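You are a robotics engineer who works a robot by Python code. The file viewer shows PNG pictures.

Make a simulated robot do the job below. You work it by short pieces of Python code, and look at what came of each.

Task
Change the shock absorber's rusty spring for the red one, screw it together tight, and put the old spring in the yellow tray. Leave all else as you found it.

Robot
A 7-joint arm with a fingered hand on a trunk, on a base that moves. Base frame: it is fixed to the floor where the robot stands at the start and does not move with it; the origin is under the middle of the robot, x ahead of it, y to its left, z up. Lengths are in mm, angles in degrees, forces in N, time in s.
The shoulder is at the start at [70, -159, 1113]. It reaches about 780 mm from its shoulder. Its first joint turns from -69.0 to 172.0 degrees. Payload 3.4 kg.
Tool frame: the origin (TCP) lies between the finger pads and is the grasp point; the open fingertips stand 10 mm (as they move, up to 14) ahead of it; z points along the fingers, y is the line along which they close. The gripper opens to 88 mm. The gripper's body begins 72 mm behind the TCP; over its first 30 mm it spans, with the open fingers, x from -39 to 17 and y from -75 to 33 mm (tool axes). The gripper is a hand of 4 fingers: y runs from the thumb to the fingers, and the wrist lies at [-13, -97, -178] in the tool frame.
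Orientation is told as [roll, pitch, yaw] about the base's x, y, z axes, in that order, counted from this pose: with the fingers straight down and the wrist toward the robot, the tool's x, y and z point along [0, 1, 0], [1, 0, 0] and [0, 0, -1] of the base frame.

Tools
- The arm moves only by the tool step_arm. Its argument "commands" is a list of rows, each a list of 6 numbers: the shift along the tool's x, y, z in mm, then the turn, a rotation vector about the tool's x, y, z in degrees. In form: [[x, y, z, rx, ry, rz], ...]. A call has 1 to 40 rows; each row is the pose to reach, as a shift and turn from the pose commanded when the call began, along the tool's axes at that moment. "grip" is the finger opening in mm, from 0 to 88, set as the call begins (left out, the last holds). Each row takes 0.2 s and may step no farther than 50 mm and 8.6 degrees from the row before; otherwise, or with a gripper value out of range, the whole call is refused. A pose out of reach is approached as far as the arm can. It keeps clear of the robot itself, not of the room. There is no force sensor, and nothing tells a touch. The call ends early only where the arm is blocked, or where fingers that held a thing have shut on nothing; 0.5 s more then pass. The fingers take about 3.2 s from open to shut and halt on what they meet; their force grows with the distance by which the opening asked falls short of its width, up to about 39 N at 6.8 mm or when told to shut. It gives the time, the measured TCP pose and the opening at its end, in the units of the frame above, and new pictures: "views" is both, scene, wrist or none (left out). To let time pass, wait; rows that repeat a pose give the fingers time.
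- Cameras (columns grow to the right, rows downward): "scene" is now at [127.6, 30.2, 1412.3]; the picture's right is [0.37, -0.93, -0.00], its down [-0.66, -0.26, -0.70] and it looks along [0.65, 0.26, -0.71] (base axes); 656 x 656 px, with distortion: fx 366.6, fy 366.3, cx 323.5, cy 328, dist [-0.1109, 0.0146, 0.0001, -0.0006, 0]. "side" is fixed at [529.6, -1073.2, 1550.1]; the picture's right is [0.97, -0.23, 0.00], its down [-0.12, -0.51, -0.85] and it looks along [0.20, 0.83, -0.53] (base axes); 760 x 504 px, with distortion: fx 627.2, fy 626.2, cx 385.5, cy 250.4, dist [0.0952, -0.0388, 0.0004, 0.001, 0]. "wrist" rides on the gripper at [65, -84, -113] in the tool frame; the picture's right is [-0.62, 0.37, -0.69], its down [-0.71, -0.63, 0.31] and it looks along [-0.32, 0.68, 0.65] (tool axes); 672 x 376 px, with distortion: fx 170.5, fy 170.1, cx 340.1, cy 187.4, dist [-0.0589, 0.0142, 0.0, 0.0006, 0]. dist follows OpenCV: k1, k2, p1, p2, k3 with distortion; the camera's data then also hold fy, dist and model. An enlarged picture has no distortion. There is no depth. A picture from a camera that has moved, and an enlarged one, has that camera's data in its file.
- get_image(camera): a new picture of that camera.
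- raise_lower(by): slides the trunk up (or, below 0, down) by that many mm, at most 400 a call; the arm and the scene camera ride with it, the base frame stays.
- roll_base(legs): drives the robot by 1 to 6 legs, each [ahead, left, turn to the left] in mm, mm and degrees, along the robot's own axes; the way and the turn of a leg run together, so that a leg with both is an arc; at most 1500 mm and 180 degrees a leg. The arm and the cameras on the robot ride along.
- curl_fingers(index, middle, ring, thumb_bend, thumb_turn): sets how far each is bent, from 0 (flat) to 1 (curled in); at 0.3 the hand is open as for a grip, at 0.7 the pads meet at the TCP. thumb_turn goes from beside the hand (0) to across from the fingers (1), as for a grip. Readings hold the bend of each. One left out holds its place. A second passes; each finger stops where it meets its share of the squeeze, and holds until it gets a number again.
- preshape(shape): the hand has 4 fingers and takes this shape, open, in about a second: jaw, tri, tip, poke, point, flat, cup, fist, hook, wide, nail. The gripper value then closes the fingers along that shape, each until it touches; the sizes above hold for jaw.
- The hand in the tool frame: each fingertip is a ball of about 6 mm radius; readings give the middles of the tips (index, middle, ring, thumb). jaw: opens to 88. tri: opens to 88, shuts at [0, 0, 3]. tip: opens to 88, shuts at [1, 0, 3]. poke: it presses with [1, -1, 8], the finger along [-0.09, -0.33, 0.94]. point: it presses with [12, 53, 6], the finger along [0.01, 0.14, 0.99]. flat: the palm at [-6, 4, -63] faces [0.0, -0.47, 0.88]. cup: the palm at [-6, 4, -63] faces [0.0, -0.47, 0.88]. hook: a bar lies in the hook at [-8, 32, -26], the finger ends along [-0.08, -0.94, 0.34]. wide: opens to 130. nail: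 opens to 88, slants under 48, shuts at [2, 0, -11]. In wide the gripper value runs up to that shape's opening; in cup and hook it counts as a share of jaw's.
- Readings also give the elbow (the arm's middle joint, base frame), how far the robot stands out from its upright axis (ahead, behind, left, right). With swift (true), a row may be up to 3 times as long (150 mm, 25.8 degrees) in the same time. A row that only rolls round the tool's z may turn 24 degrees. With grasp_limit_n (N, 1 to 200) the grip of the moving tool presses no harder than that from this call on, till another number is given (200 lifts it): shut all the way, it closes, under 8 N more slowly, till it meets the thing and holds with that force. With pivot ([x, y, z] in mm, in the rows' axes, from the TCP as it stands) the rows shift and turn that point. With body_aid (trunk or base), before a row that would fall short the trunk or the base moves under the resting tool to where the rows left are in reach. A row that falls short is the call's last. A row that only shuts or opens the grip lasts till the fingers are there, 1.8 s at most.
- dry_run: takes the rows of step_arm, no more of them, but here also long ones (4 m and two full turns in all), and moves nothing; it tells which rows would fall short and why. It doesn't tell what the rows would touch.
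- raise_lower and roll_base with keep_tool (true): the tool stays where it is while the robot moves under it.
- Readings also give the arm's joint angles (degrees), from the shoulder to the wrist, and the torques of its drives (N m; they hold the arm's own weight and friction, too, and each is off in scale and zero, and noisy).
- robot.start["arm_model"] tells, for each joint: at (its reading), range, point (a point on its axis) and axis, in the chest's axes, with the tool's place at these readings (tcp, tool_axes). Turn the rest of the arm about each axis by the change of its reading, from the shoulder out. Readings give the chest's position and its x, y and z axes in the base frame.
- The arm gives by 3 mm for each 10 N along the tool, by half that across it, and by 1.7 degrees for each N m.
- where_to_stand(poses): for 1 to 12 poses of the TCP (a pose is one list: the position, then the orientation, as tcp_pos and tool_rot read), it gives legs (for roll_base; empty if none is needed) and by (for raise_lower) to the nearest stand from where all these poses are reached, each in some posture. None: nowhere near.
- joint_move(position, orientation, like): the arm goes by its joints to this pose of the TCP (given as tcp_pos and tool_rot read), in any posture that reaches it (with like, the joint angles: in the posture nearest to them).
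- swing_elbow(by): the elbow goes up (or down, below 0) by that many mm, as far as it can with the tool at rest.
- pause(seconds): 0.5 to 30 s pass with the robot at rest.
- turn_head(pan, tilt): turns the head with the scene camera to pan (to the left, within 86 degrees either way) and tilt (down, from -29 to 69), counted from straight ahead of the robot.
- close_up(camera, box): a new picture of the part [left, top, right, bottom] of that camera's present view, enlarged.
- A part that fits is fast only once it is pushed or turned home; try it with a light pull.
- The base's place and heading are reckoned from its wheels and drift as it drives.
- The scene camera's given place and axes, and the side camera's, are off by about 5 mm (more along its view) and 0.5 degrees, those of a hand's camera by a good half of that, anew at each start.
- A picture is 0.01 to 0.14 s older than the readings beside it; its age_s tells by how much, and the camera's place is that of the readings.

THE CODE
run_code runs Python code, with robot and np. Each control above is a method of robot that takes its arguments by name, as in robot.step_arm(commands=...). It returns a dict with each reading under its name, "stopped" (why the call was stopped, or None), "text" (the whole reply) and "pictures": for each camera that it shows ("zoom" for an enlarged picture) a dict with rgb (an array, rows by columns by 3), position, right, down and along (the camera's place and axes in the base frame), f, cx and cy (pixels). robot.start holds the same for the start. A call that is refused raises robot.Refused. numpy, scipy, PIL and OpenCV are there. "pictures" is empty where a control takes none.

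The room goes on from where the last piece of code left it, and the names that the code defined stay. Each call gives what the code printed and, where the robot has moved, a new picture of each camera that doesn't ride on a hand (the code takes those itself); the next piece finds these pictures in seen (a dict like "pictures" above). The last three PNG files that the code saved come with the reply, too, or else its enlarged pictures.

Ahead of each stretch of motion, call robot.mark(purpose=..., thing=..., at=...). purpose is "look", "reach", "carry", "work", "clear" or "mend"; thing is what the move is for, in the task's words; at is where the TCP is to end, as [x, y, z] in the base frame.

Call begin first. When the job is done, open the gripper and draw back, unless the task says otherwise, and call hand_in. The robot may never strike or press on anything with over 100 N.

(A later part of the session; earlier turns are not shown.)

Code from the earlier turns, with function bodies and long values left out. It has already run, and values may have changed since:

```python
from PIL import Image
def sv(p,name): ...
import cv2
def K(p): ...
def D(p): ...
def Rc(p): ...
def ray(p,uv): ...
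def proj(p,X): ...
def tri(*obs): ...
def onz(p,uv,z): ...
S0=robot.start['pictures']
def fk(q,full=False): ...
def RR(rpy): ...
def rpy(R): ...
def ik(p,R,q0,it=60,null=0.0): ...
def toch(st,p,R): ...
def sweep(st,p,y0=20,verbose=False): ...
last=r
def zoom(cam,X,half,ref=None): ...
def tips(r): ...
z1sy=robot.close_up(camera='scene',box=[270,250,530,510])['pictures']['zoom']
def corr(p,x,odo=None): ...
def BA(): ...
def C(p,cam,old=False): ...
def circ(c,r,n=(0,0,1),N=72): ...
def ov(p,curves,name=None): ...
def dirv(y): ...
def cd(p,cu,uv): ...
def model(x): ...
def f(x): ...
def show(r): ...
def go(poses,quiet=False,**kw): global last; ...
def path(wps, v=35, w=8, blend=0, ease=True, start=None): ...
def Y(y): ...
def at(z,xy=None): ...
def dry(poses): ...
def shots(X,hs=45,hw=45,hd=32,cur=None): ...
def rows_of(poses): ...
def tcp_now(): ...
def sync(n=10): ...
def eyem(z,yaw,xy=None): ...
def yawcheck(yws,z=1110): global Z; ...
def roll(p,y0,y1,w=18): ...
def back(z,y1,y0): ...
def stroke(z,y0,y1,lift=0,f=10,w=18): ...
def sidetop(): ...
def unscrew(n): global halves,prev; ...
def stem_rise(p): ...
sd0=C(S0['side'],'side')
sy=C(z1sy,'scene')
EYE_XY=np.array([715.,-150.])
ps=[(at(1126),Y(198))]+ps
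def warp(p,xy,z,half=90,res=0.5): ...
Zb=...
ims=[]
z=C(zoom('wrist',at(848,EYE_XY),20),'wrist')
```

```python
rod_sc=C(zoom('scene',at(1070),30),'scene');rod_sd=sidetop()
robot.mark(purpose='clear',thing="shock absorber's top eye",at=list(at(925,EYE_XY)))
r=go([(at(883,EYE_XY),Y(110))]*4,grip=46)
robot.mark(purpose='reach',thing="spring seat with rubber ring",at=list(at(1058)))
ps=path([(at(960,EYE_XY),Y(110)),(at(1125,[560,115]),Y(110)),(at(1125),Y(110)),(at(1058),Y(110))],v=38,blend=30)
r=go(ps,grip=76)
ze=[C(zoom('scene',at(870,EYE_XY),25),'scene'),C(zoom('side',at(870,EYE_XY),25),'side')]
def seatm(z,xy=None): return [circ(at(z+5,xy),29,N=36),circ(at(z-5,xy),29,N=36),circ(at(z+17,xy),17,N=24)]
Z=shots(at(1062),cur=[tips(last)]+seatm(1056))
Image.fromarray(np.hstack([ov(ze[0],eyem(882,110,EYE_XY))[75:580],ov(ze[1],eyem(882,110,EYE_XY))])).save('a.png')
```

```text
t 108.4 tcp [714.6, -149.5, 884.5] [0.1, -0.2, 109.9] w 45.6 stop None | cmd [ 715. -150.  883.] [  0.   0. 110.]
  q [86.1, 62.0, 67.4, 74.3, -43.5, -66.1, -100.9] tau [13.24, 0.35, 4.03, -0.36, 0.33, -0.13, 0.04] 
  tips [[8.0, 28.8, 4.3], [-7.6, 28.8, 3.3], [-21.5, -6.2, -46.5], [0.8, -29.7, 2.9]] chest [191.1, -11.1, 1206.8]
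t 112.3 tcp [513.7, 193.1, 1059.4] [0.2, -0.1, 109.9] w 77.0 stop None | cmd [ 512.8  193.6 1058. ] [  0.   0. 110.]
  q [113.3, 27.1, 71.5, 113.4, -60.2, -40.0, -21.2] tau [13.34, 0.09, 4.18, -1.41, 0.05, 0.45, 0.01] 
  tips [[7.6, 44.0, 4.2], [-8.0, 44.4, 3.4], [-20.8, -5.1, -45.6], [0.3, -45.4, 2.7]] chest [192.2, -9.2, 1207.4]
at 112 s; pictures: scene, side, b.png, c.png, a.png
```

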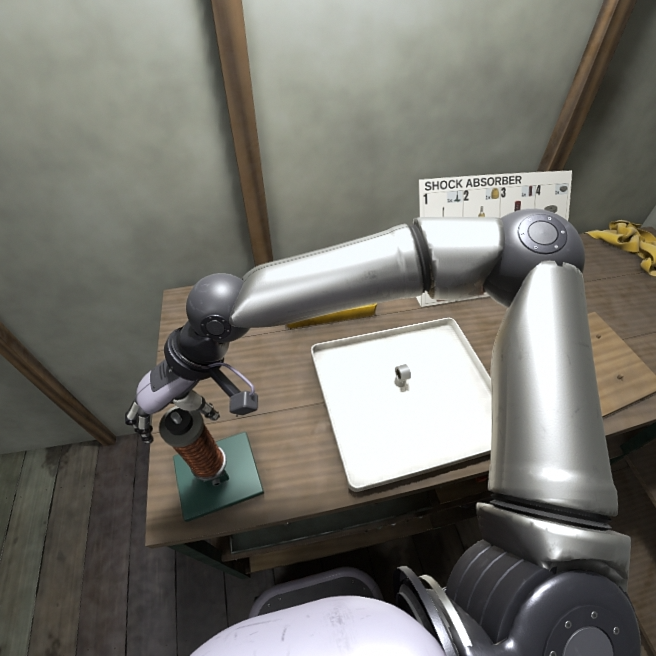

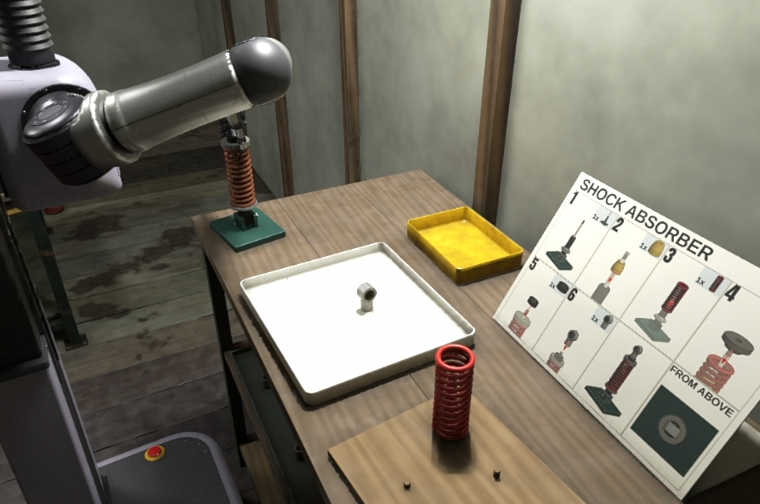

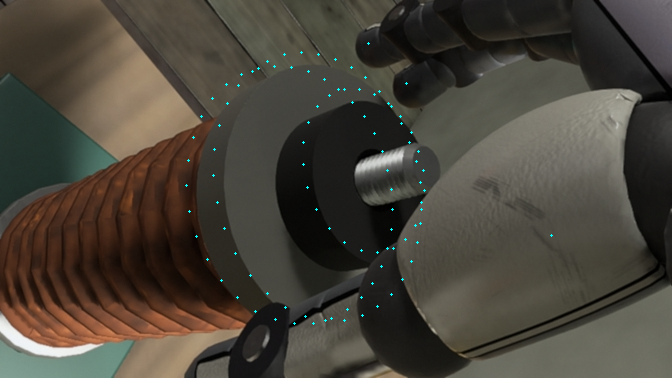

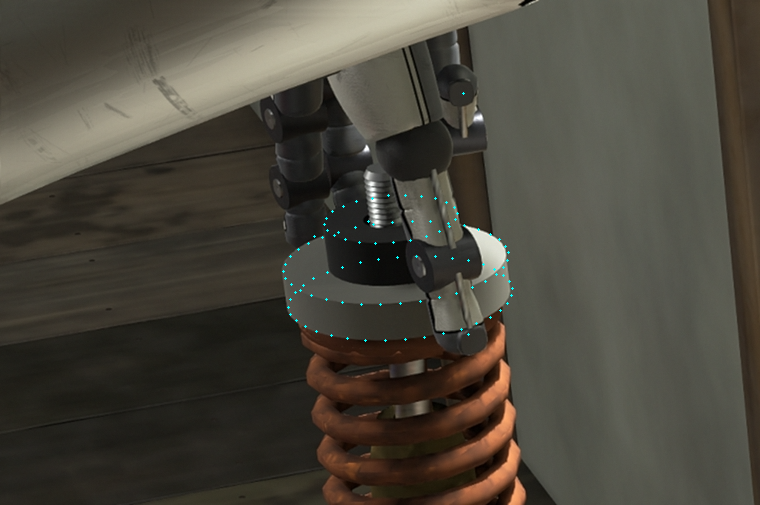

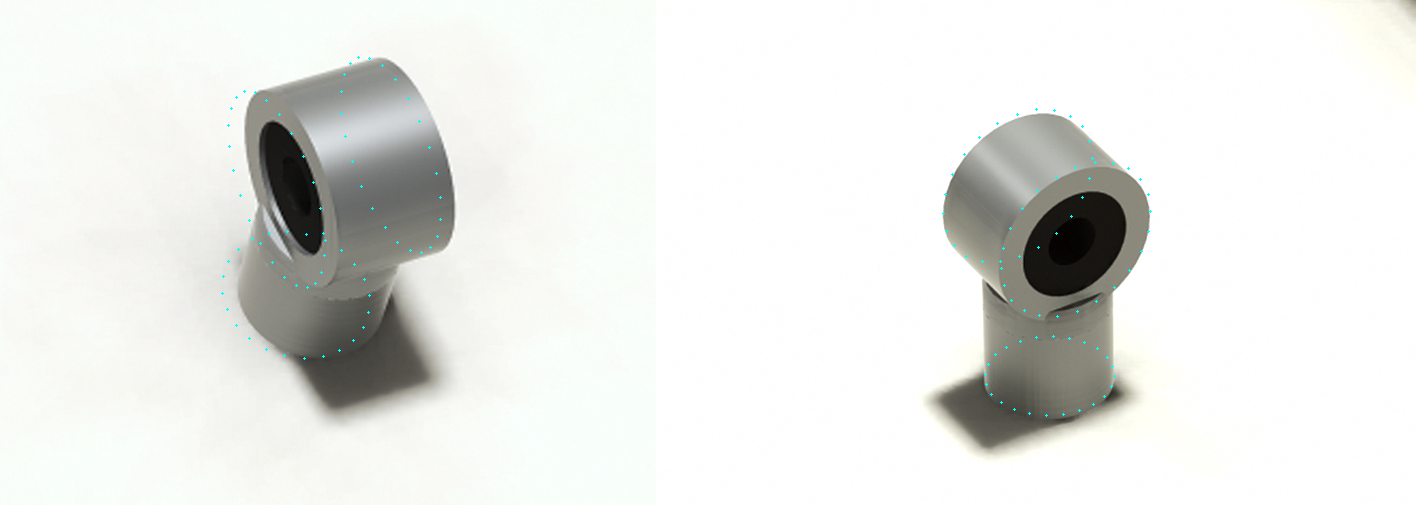

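```python
T=tips(last)
zs=C(zoom('scene',at(1060),55),'scene');ov(zs,[T]+seatm(1056),'a.png');print(proj(zs,T))
zw2=C(zoom('wrist',at(1060)-dirv(110)*8,58),'wrist');ov(zw2,[T]+seatm(1056),'b.png');print(proj(zw2,T))
zd=sidetop();ov(zd,[T],'c.png');print(proj(zd,T))
print(tcp_now()[0],rpy(tcp_now()[1]))
```

```text
[[174.01 368.77]
 [169.42 307.74]
 [314.69 100.01]
 [554.58 224.87]]
[[375.95  52.34]
 [405.63  83.02]
 [516.3  199.5 ]
 [253.18 309.95]]
[[292.58 309.9 ]
 [350.32 294.24]
 [452.34 157.17]
 [457.09 415.11]]
[ 515.27  193.37 1060.63] [  0.19  -0.   110.01]
at 112 s; pictures: a.png, b.png, c.png
```

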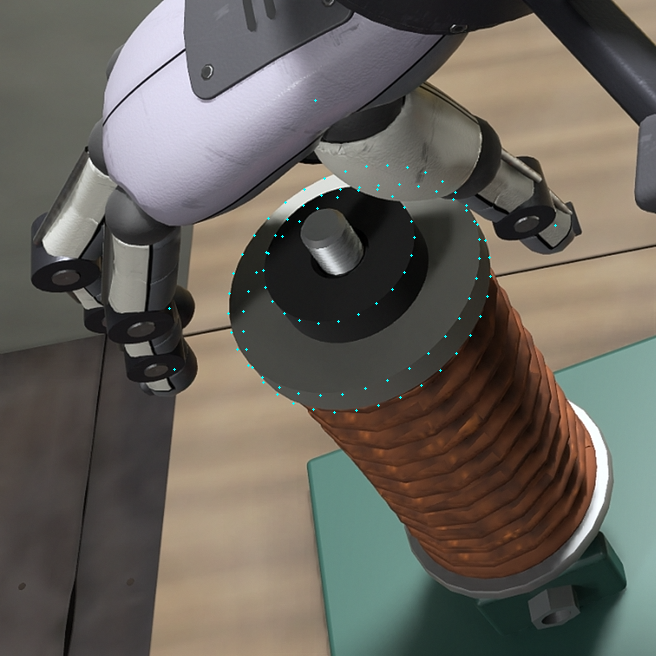

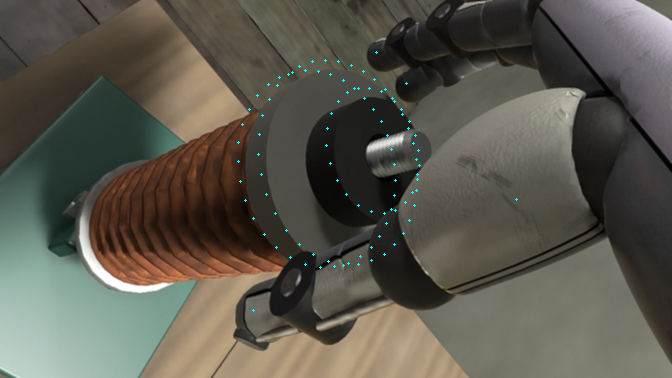

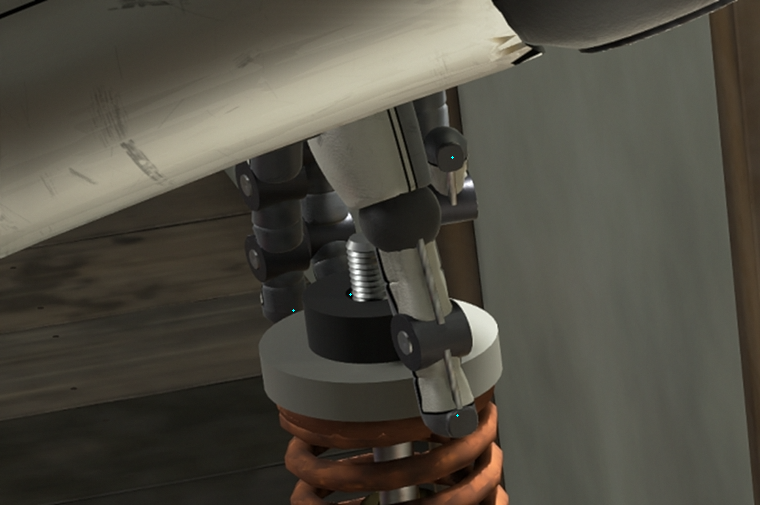

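```python
r=go([(at(1057.3),Y(110))]*5,grip=0,grasp_limit_n=12)
Zseat=shots(at(1062),hs=50,hw=50,cur=[tips(last)]+seatm(1056))
```

```text
t 115.4 tcp [513.8, 192.9, 1058.2] [0.1, -0.2, 109.9] w 50.2 stop None | cmd [ 512.8  193.6 1057.3] [  0.   0. 110.]
  q [113.4, 27.2, 71.3, 113.6, -60.4, -39.8, -21.1] tau [12.72, 0.71, 3.63, -1.93, -0.06, 0.18, -0.04] 
  tips [[8.0, 29.8, 3.1], [-7.6, 32.3, 2.7], [-22.1, -3.8, -55.2], [-0.4, -32.3, 2.0]] chest [191.9, -9.0, 1207.4]
at 115 s; pictures: scene, side, a.png, b.png, c.png
```

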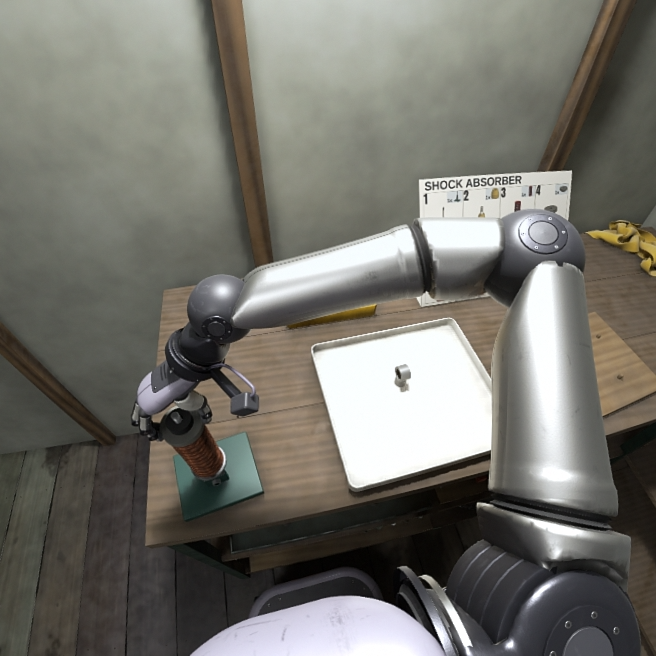

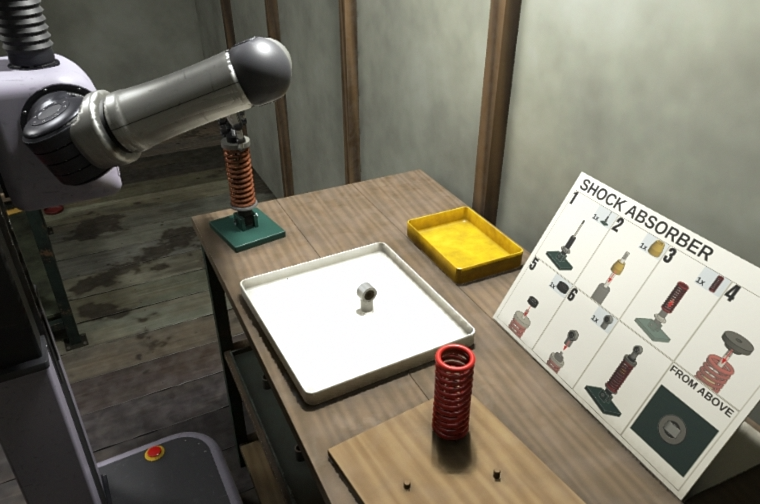

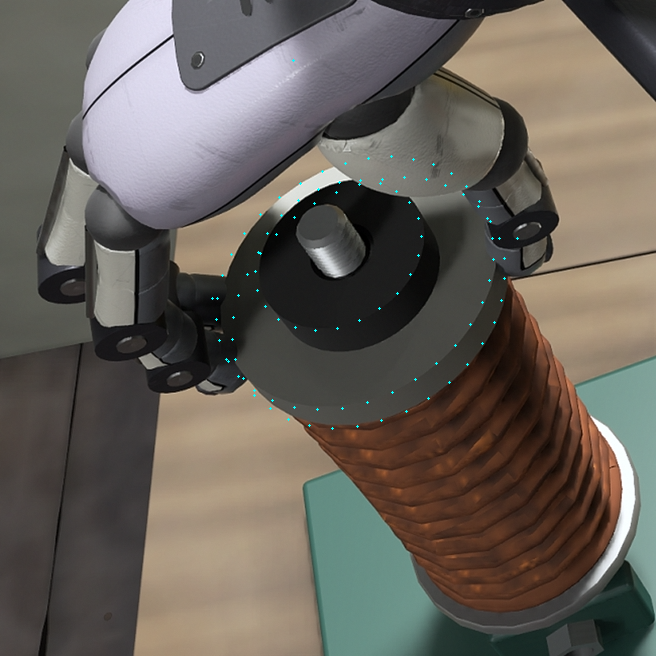

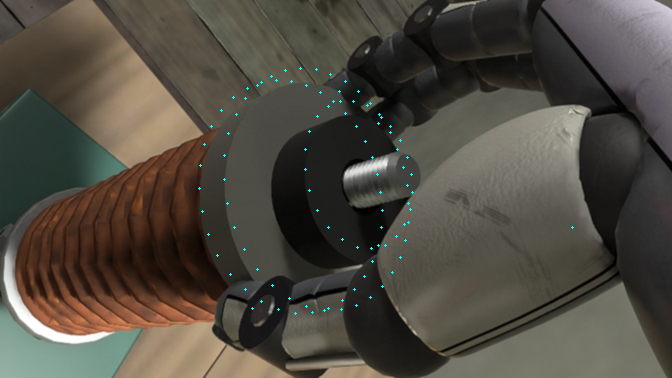

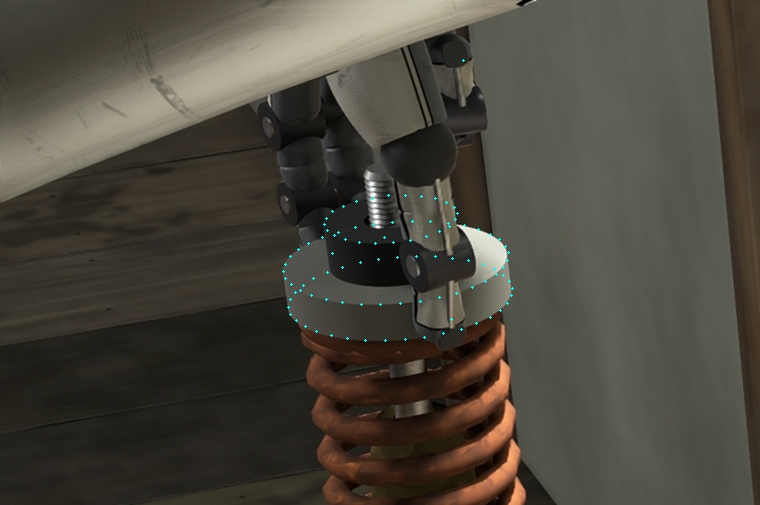

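```python
SEAT_XY=np.array([590.,-120.])
robot.mark(purpose='carry',thing="spring seat with rubber ring (to the white tray)",at=list(at(860,SEAT_XY)))
r=go(path([(at(1116),Y(110))],v=9))
Zseat_up=shots(at(1100),hs=50,hw=50,cur=seatm(1114))
```

```text
t 117.6 tcp [512.0, 194.1, 1116.2] [0.2, -0.1, 109.8] w 50.1 stop None | cmd [ 512.8  193.6 1116. ] [  0.   0. 110.]
  q [117.1, 28.3, 77.5, 111.5, -54.5, -47.2, -21.2] tau [14.24, 0.65, 4.82, -2.42, 0.23, 0.37, -0.02] 
  tips [[8.0, 29.8, 3.1], [-7.6, 32.3, 2.7], [-22.1, -3.8, -55.2], [-0.4, -32.3, 2.0]] chest [190.9, -9.4, 1208.5]
at 118 s; pictures: scene, side, a.png, b.png, c.png
```

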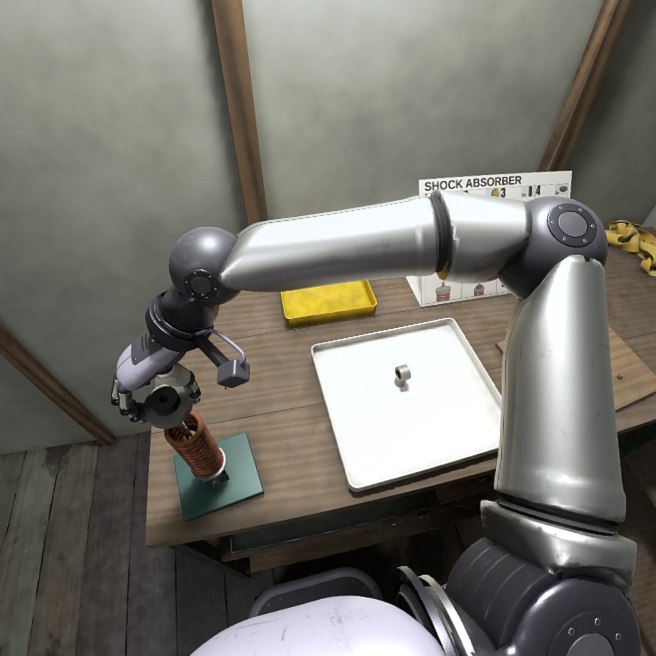

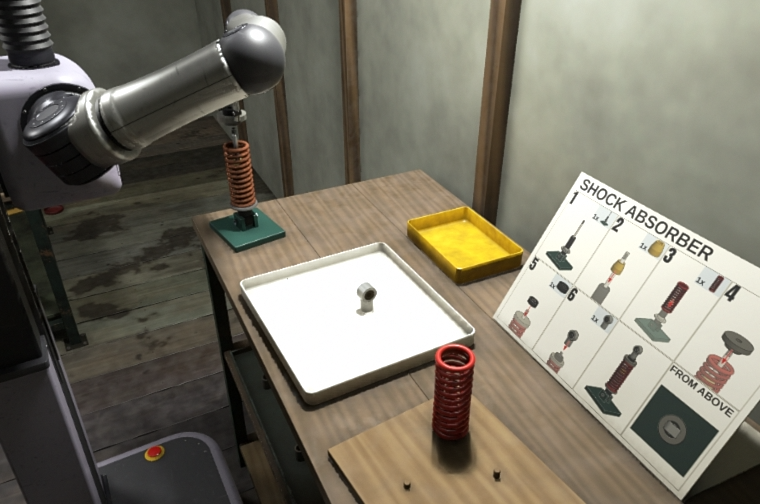

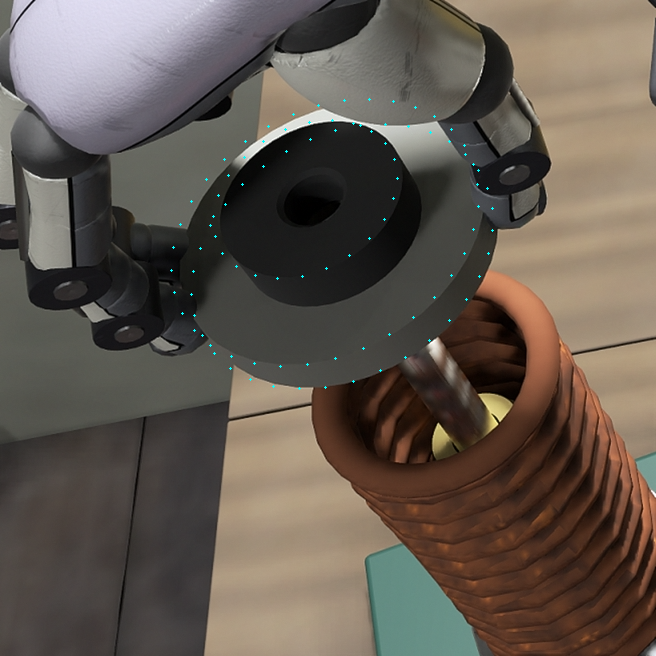

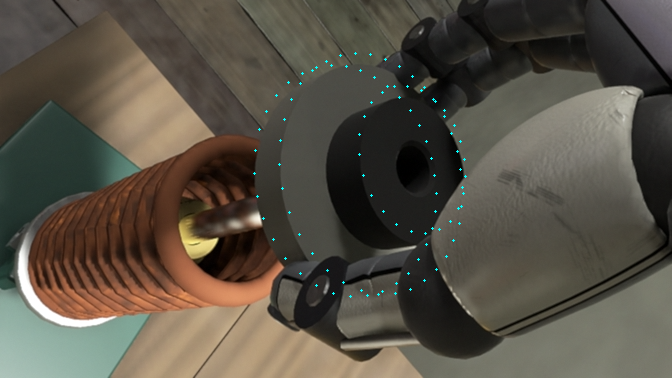

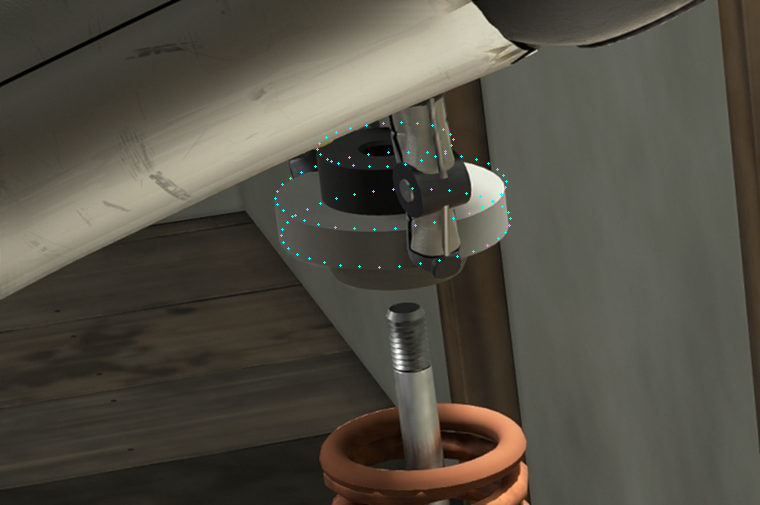

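```python
ps=path([(at(1120,[530,120]),Y(110)),(at(930,SEAT_XY),Y(110)),(at(872,SEAT_XY),Y(110))],v=30,blend=35)
ps+=[(at(z,SEAT_XY),Y(110)) for z in (866,862,860)]
r=go(ps)
Z=shots(at(860,SEAT_XY),hs=35,hw=50,cur=seatm(860,SEAT_XY))
```

```text
t 121.9 tcp [588.3, -121.5, 862.5] [0.1, -0.2, 109.8] w 49.7 stop None | cmd [ 590. -120.  860.] [  0.   0. 110.]
  q [93.8, 76.9, 53.4, 108.9, -56.1, -47.8, -87.6] tau [7.34, -0.97, 3.18, 0.74, 0.22, 0.06, -0.04] 
  tips [[8.0, 29.8, 3.1], [-7.6, 32.3, 2.7], [-22.1, -3.8, -55.2], [-0.4, -32.3, 2.0]] chest [190.3, -10.6, 1207.2]
at 122 s; pictures: scene, side, a.png, b.png, c.png
```

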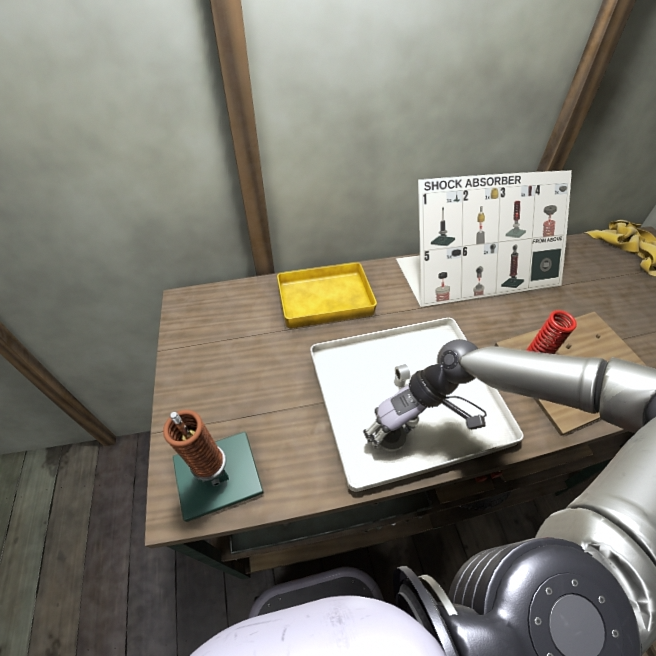

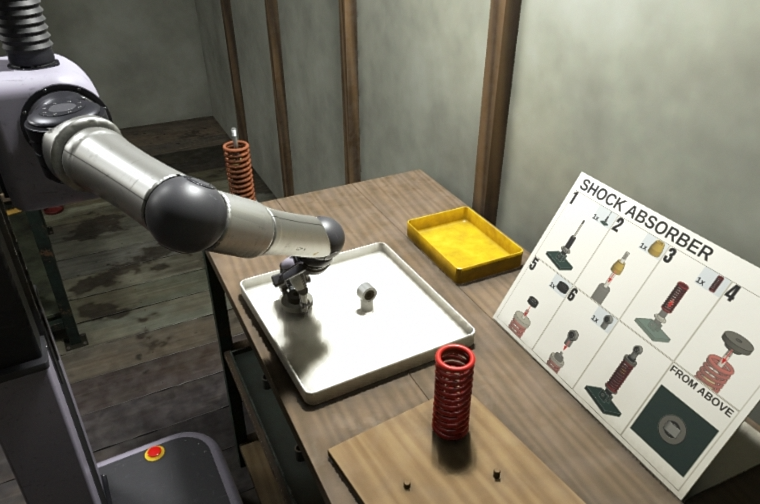

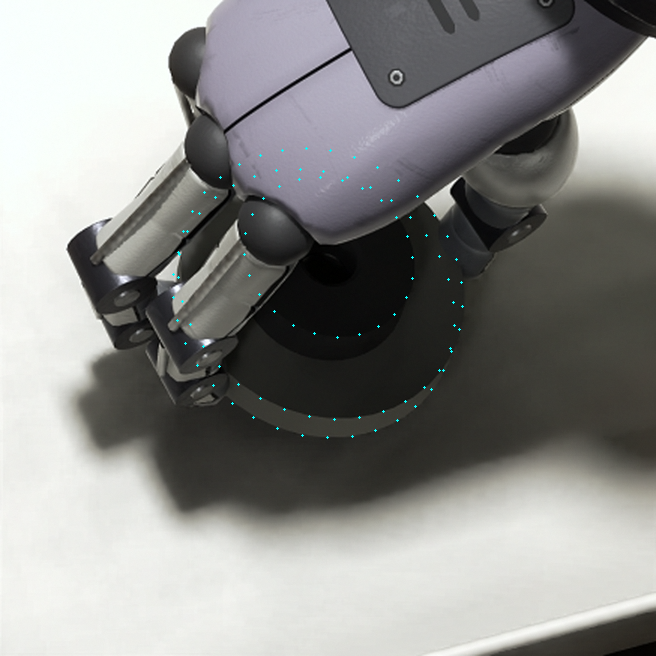

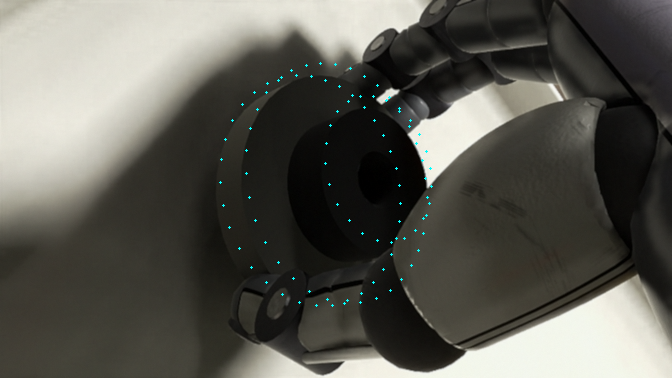

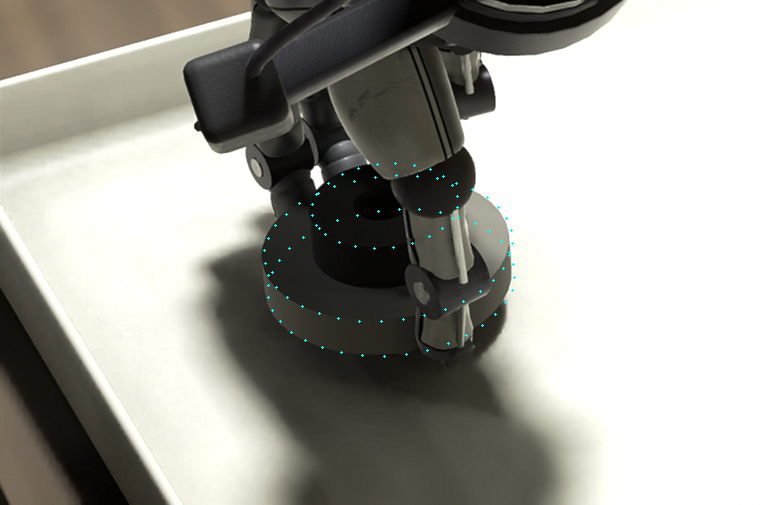

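```python
old_sc=C(zoom('scene',at(1000),55),'scene');old_sd=sidetop()
r=go([(at(858.5,SEAT_XY),Y(110))])
robot.mark(purpose='clear',thing="spring seat with rubber ring",at=list(at(920,SEAT_XY)))
r=go([(at(859.5,SEAT_XY),Y(110))]*3,grip=76)
robot.mark(purpose='reach',thing="rusty spring",at=list(at(1037)))
ps=path([(at(950,SEAT_XY),Y(110)),(at(1128,[540,105]),Y(110)),(at(1128),Y(110)),(at(1037),Y(110))],v=38,blend=30)
r=go(ps)
def sprm(ztop,xy=None,L=140): return [circ(at(ztop-3.5,xy),22.7,N=36),circ(at(ztop-L+3.5,xy),26.2,N=36)]
Z=shots(at(1040),hs=55,hw=55,cur=[tips(last)]+sprm(1051))
zs_=[C(zoom('scene',at(865,SEAT_XY),25),'scene'),C(zoom('side',at(865,SEAT_XY),25),'side')]
Image.fromarray(np.hstack([ov(zs_[0],seatm(860,SEAT_XY))[75:580],ov(zs_[1],seatm(860,SEAT_XY))])).save('a.png')
```

```text
t 122.3 tcp [588.5, -121.3, 862.1] [0.1, -0.2, 109.9] w 49.6 stop None | cmd [ 590.  -120.   858.5] [  0.   0. 110.]
  q [93.7, 76.7, 53.4, 108.7, -55.9, -47.7, -87.7] tau [6.92, -0.99, 2.98, 0.27, 0.03, 0.32, -0.08] 
  tips [[8.0, 29.8, 3.1], [-6.4, 30.4, 3.5], [-22.1, -3.8, -55.2], [-0.4, -32.3, 2.0]] chest [189.8, -10.7, 1207.2]
t 123.4 tcp [588.5, -120.4, 860.4] [0.2, -0.1, 109.9] w 76.3 stop None | cmd [ 590.  -120.   859.5] [  0.   0. 110.]
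  q [93.5, 76.5, 53.3, 108.5, -55.9, -47.5, -87.9] tau [9.36, -0.39, 3.92, 1.35, 0.28, -0.04, 0.03] 
  tips [[7.5, 43.9, 2.8], [-7.1, 42.6, 3.3], [-21.0, -4.7, -50.6], [0.3, -45.5, 3.1]] chest [190.6, -10.6, 1207.1]
t 127.3 tcp [513.3, 192.2, 1037.0] [0.2, -0.1, 109.9] w 76.0 stop None | cmd [ 512.8  193.6 1037. ] [  0.   0. 110.]
  q [111.6, 26.5, 68.9, 113.9, -62.9, -37.0, -20.9] tau [13.23, -0.17, 4.17, -1.69, 0.06, 0.46, -0.01] 
  tips [[7.5, 43.9, 2.8], [-7.4, 44.3, 3.0], [-21.4, -6.4, -45.6], [0.3, -45.5, 3.1]] chest [190.2, -8.5, 1207.8]
at 127 s; pictures: scene, side, b.png, c.png, a.png
```

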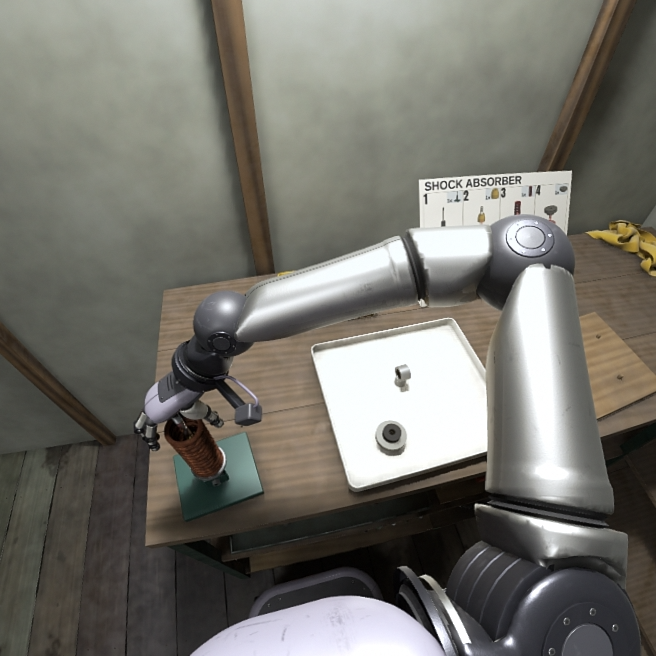

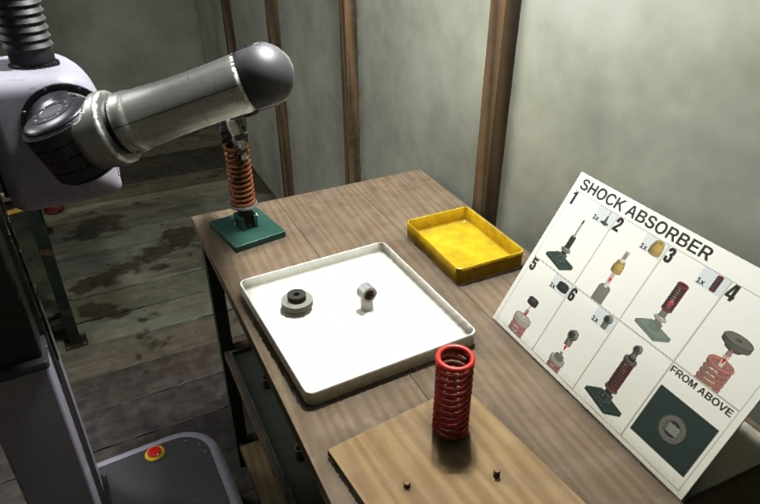

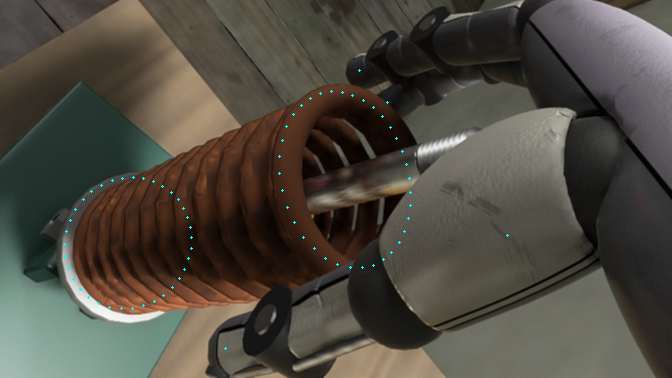

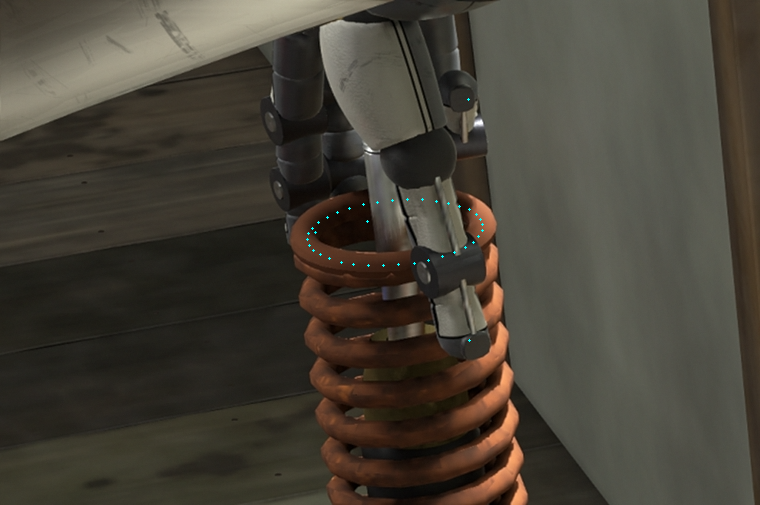

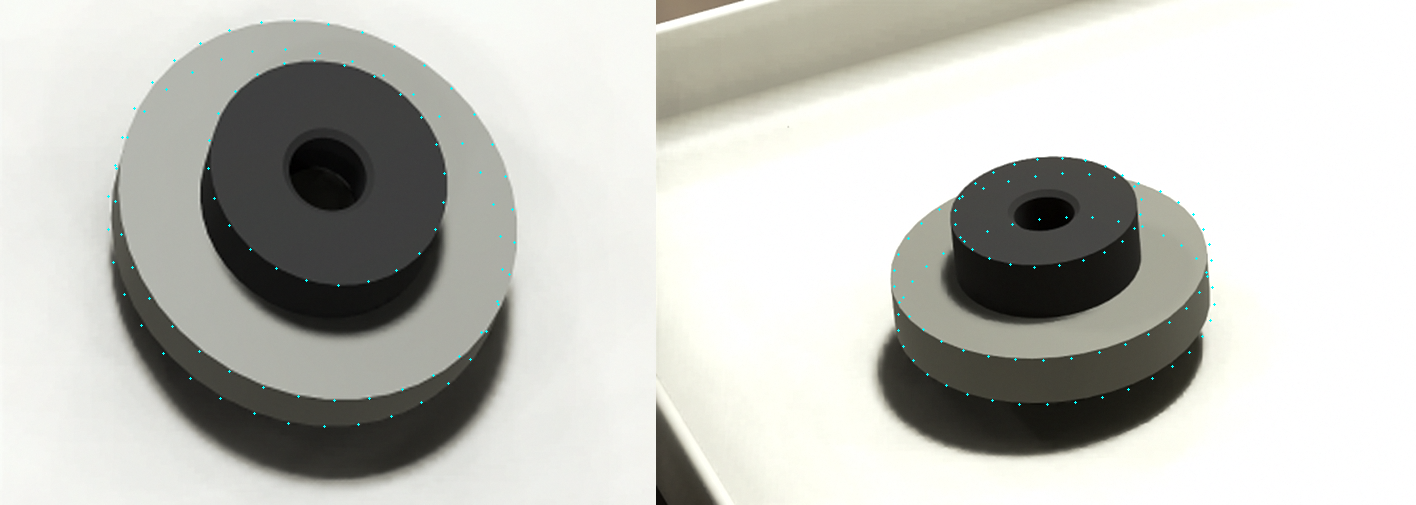

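```python
r=go([(at(1037),Y(110))]*5,grip=0,grasp_limit_n=15)
Z=shots(at(1000),hs=60,hw=60,hd=50,cur=[tips(last)]+sprm(1051))
```

```text
t 129.6 tcp [513.1, 192.2, 1037.0] [0.3, -0.1, 109.8] w 44.2 stop None | cmd [ 512.8  193.6 1037. ] [  0.   0. 110.]
  q [111.7, 26.5, 68.9, 113.9, -62.9, -36.9, -20.8] tau [14.41, 0.62, 4.37, -1.73, 0.03, 0.36, -0.01] 
  tips [[8.6, 28.0, 2.9], [-7.2, 28.4, 3.2], [-21.0, -5.1, -53.2], [-0.2, -30.5, 2.4]] chest [190.0, -8.4, 1207.8]
at 130 s; pictures: scene, side, a.png, b.png, c.png
```

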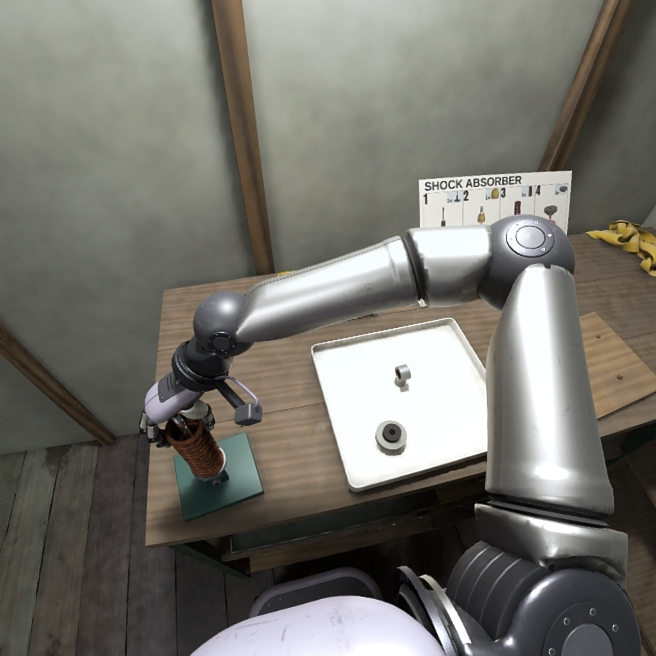

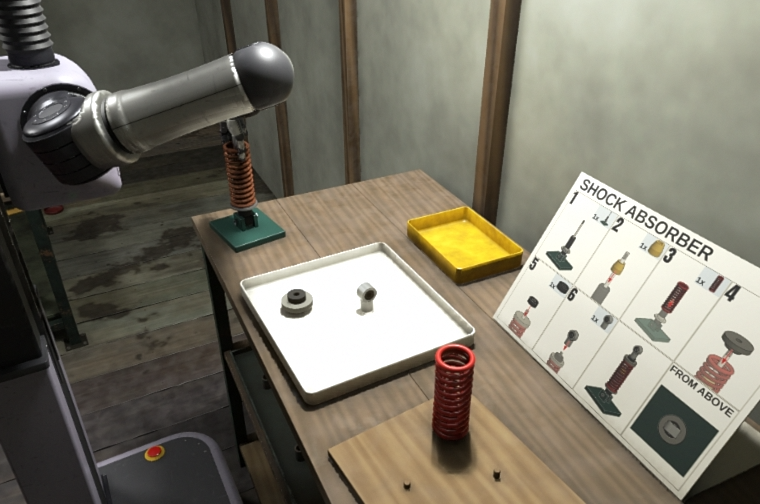

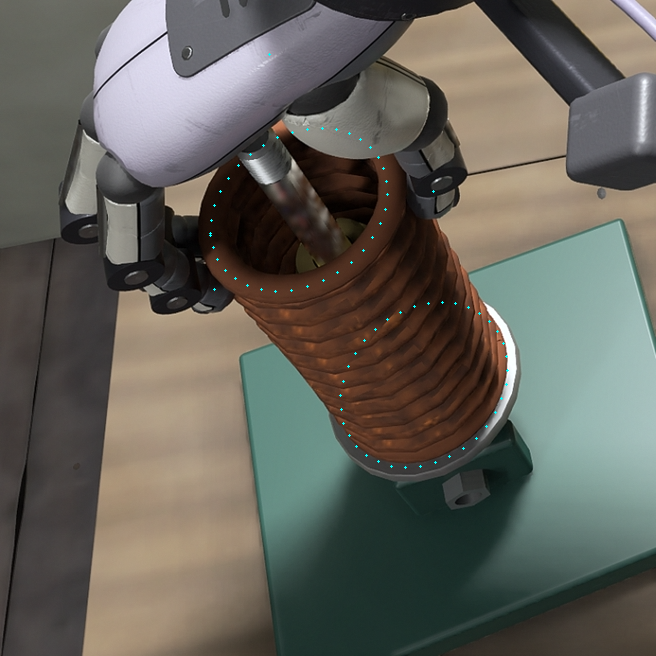

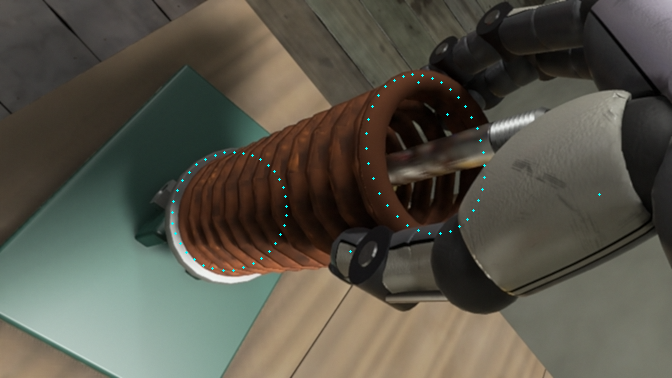

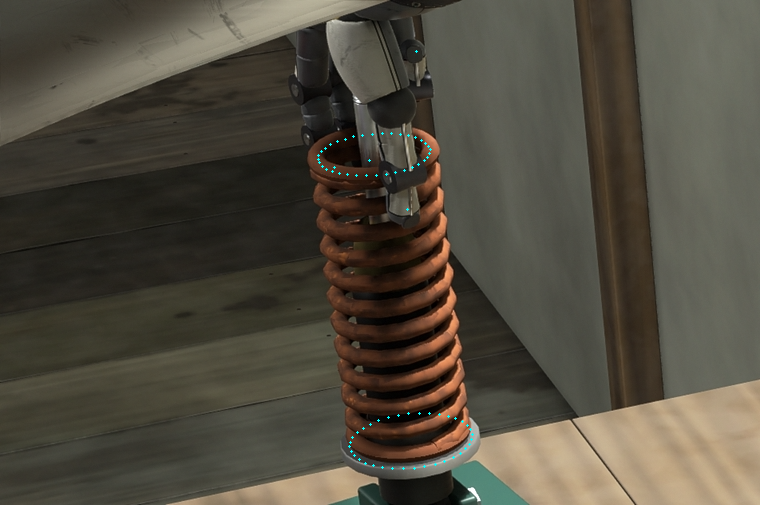

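```python
YEL=np.array([932.,-8.])
robot.mark(purpose='carry',thing="rusty spring (to the yellow tray)",at=list(at(970,YEL)))
ps=path([(at(1228),Y(110))],v=15)
dry([ps[-1],(at(1228,[570,150]),Y(95)),(at(1050,YEL),Y(15)),(at(968,YEL),Y(15))])
r=go(ps)
Zold_up=shots(at(1110),hs=70,hw=70,hd=70,cur=sprm(1242))
```

```text
every row is in reach
fingertips at the last pose, as now bent (base frame): [[957.0, 6.0, 965.0], [960.0, -9.0, 965.0], [932.0, -31.0, 1021.0], [902.0, -17.0, 965.0]]
t 133.2 tcp [513.5, 194.4, 1228.9] [0.2, -0.1, 109.9] w 43.9 stop None | cmd [ 512.8  193.6 1228. ] [  0.   0. 110.]
  q [125.1, 26.3, 86.6, 100.1, -43.3, -61.7, -22.5] tau [14.83, 0.48, 5.3, -4.55, 0.37, 0.71, 0.03] 
  tips [[7.8, 27.5, 3.3], [-8.8, 29.0, 4.7], [-21.3, -3.9, -54.5], [-1.6, -30.6, 3.1]] chest [190.6, -8.2, 1208.0]
at 133 s; pictures: scene, side, a.png, b.png, c.png
```

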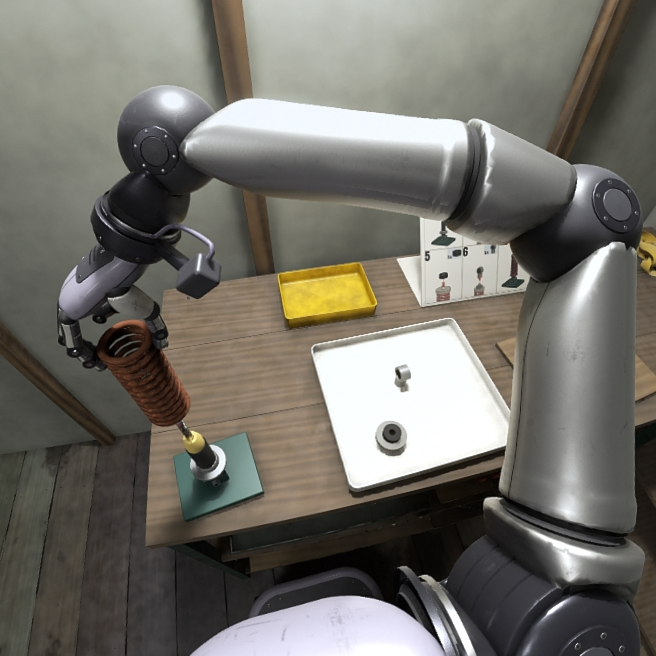

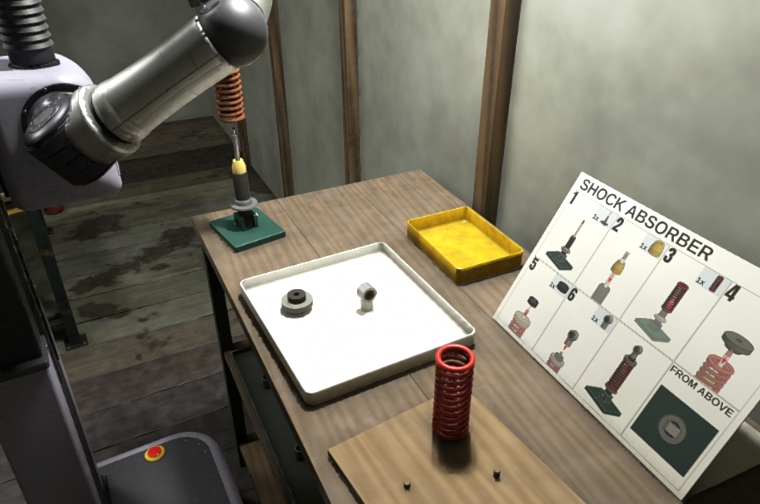

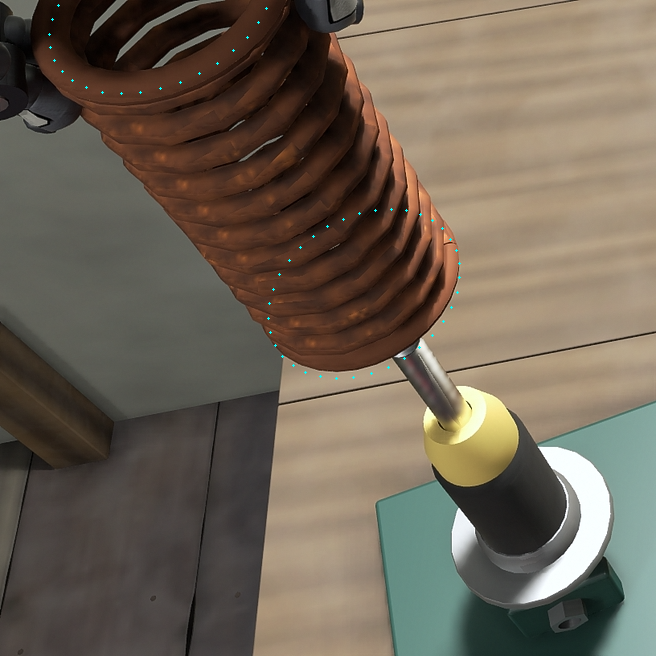

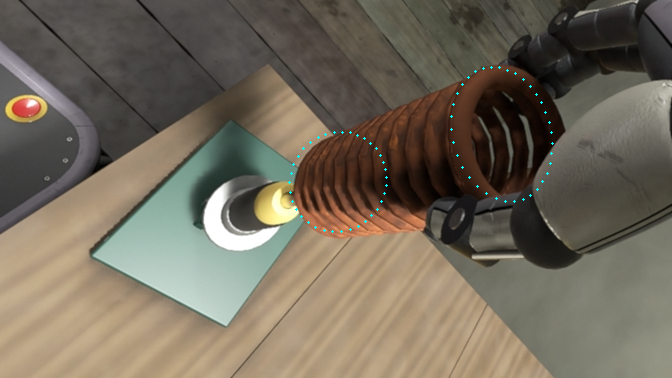

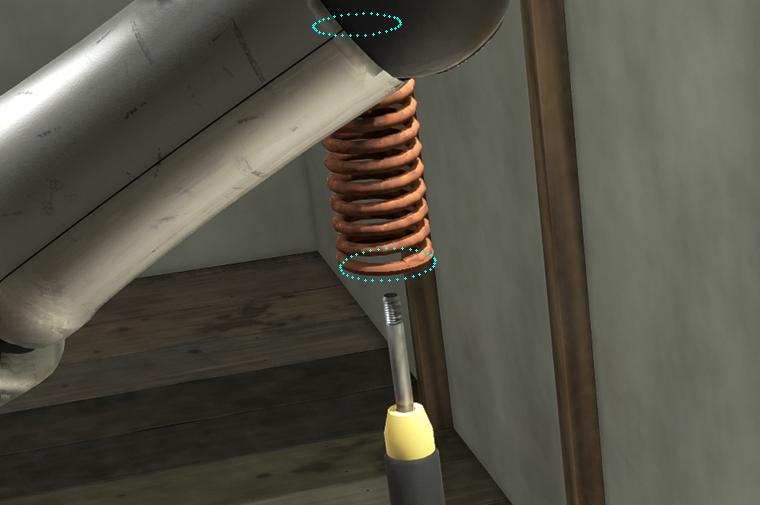

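```python
ps=path([(at(1230,[570,160]),Y(97)),(at(1060,YEL),Y(15)),(at(982,YEL),Y(15))],v=32,blend=40)
ps+=[(at(z,YEL),Y(15)) for z in (975,970,967,966)]
r=go(ps)
Z=shots(at(880,YEL),hs=45,hw=60,hd=55,cur=sprm(982,YEL,136))
```

```text
t 138.3 tcp [932.7, -10.1, 965.9] [0.0, 0.0, 14.9] w 43.6 stop None | cmd [932.  -8. 966.] [ 0.  0. 15.]
  q [97.8, 22.0, 48.7, 42.9, -68.7, -35.3, 21.0] tau [21.78, 0.01, 3.06, -3.96, -0.05, 0.72, 0.0] 
  tips [[7.3, 27.5, 3.7], [-6.5, 27.9, 2.6], [-21.3, -3.9, -54.5], [0.4, -30.9, 3.6]] chest [191.9, -10.3, 1207.4]
at 138 s; pictures: scene, side, a.png, b.png, c.png
```

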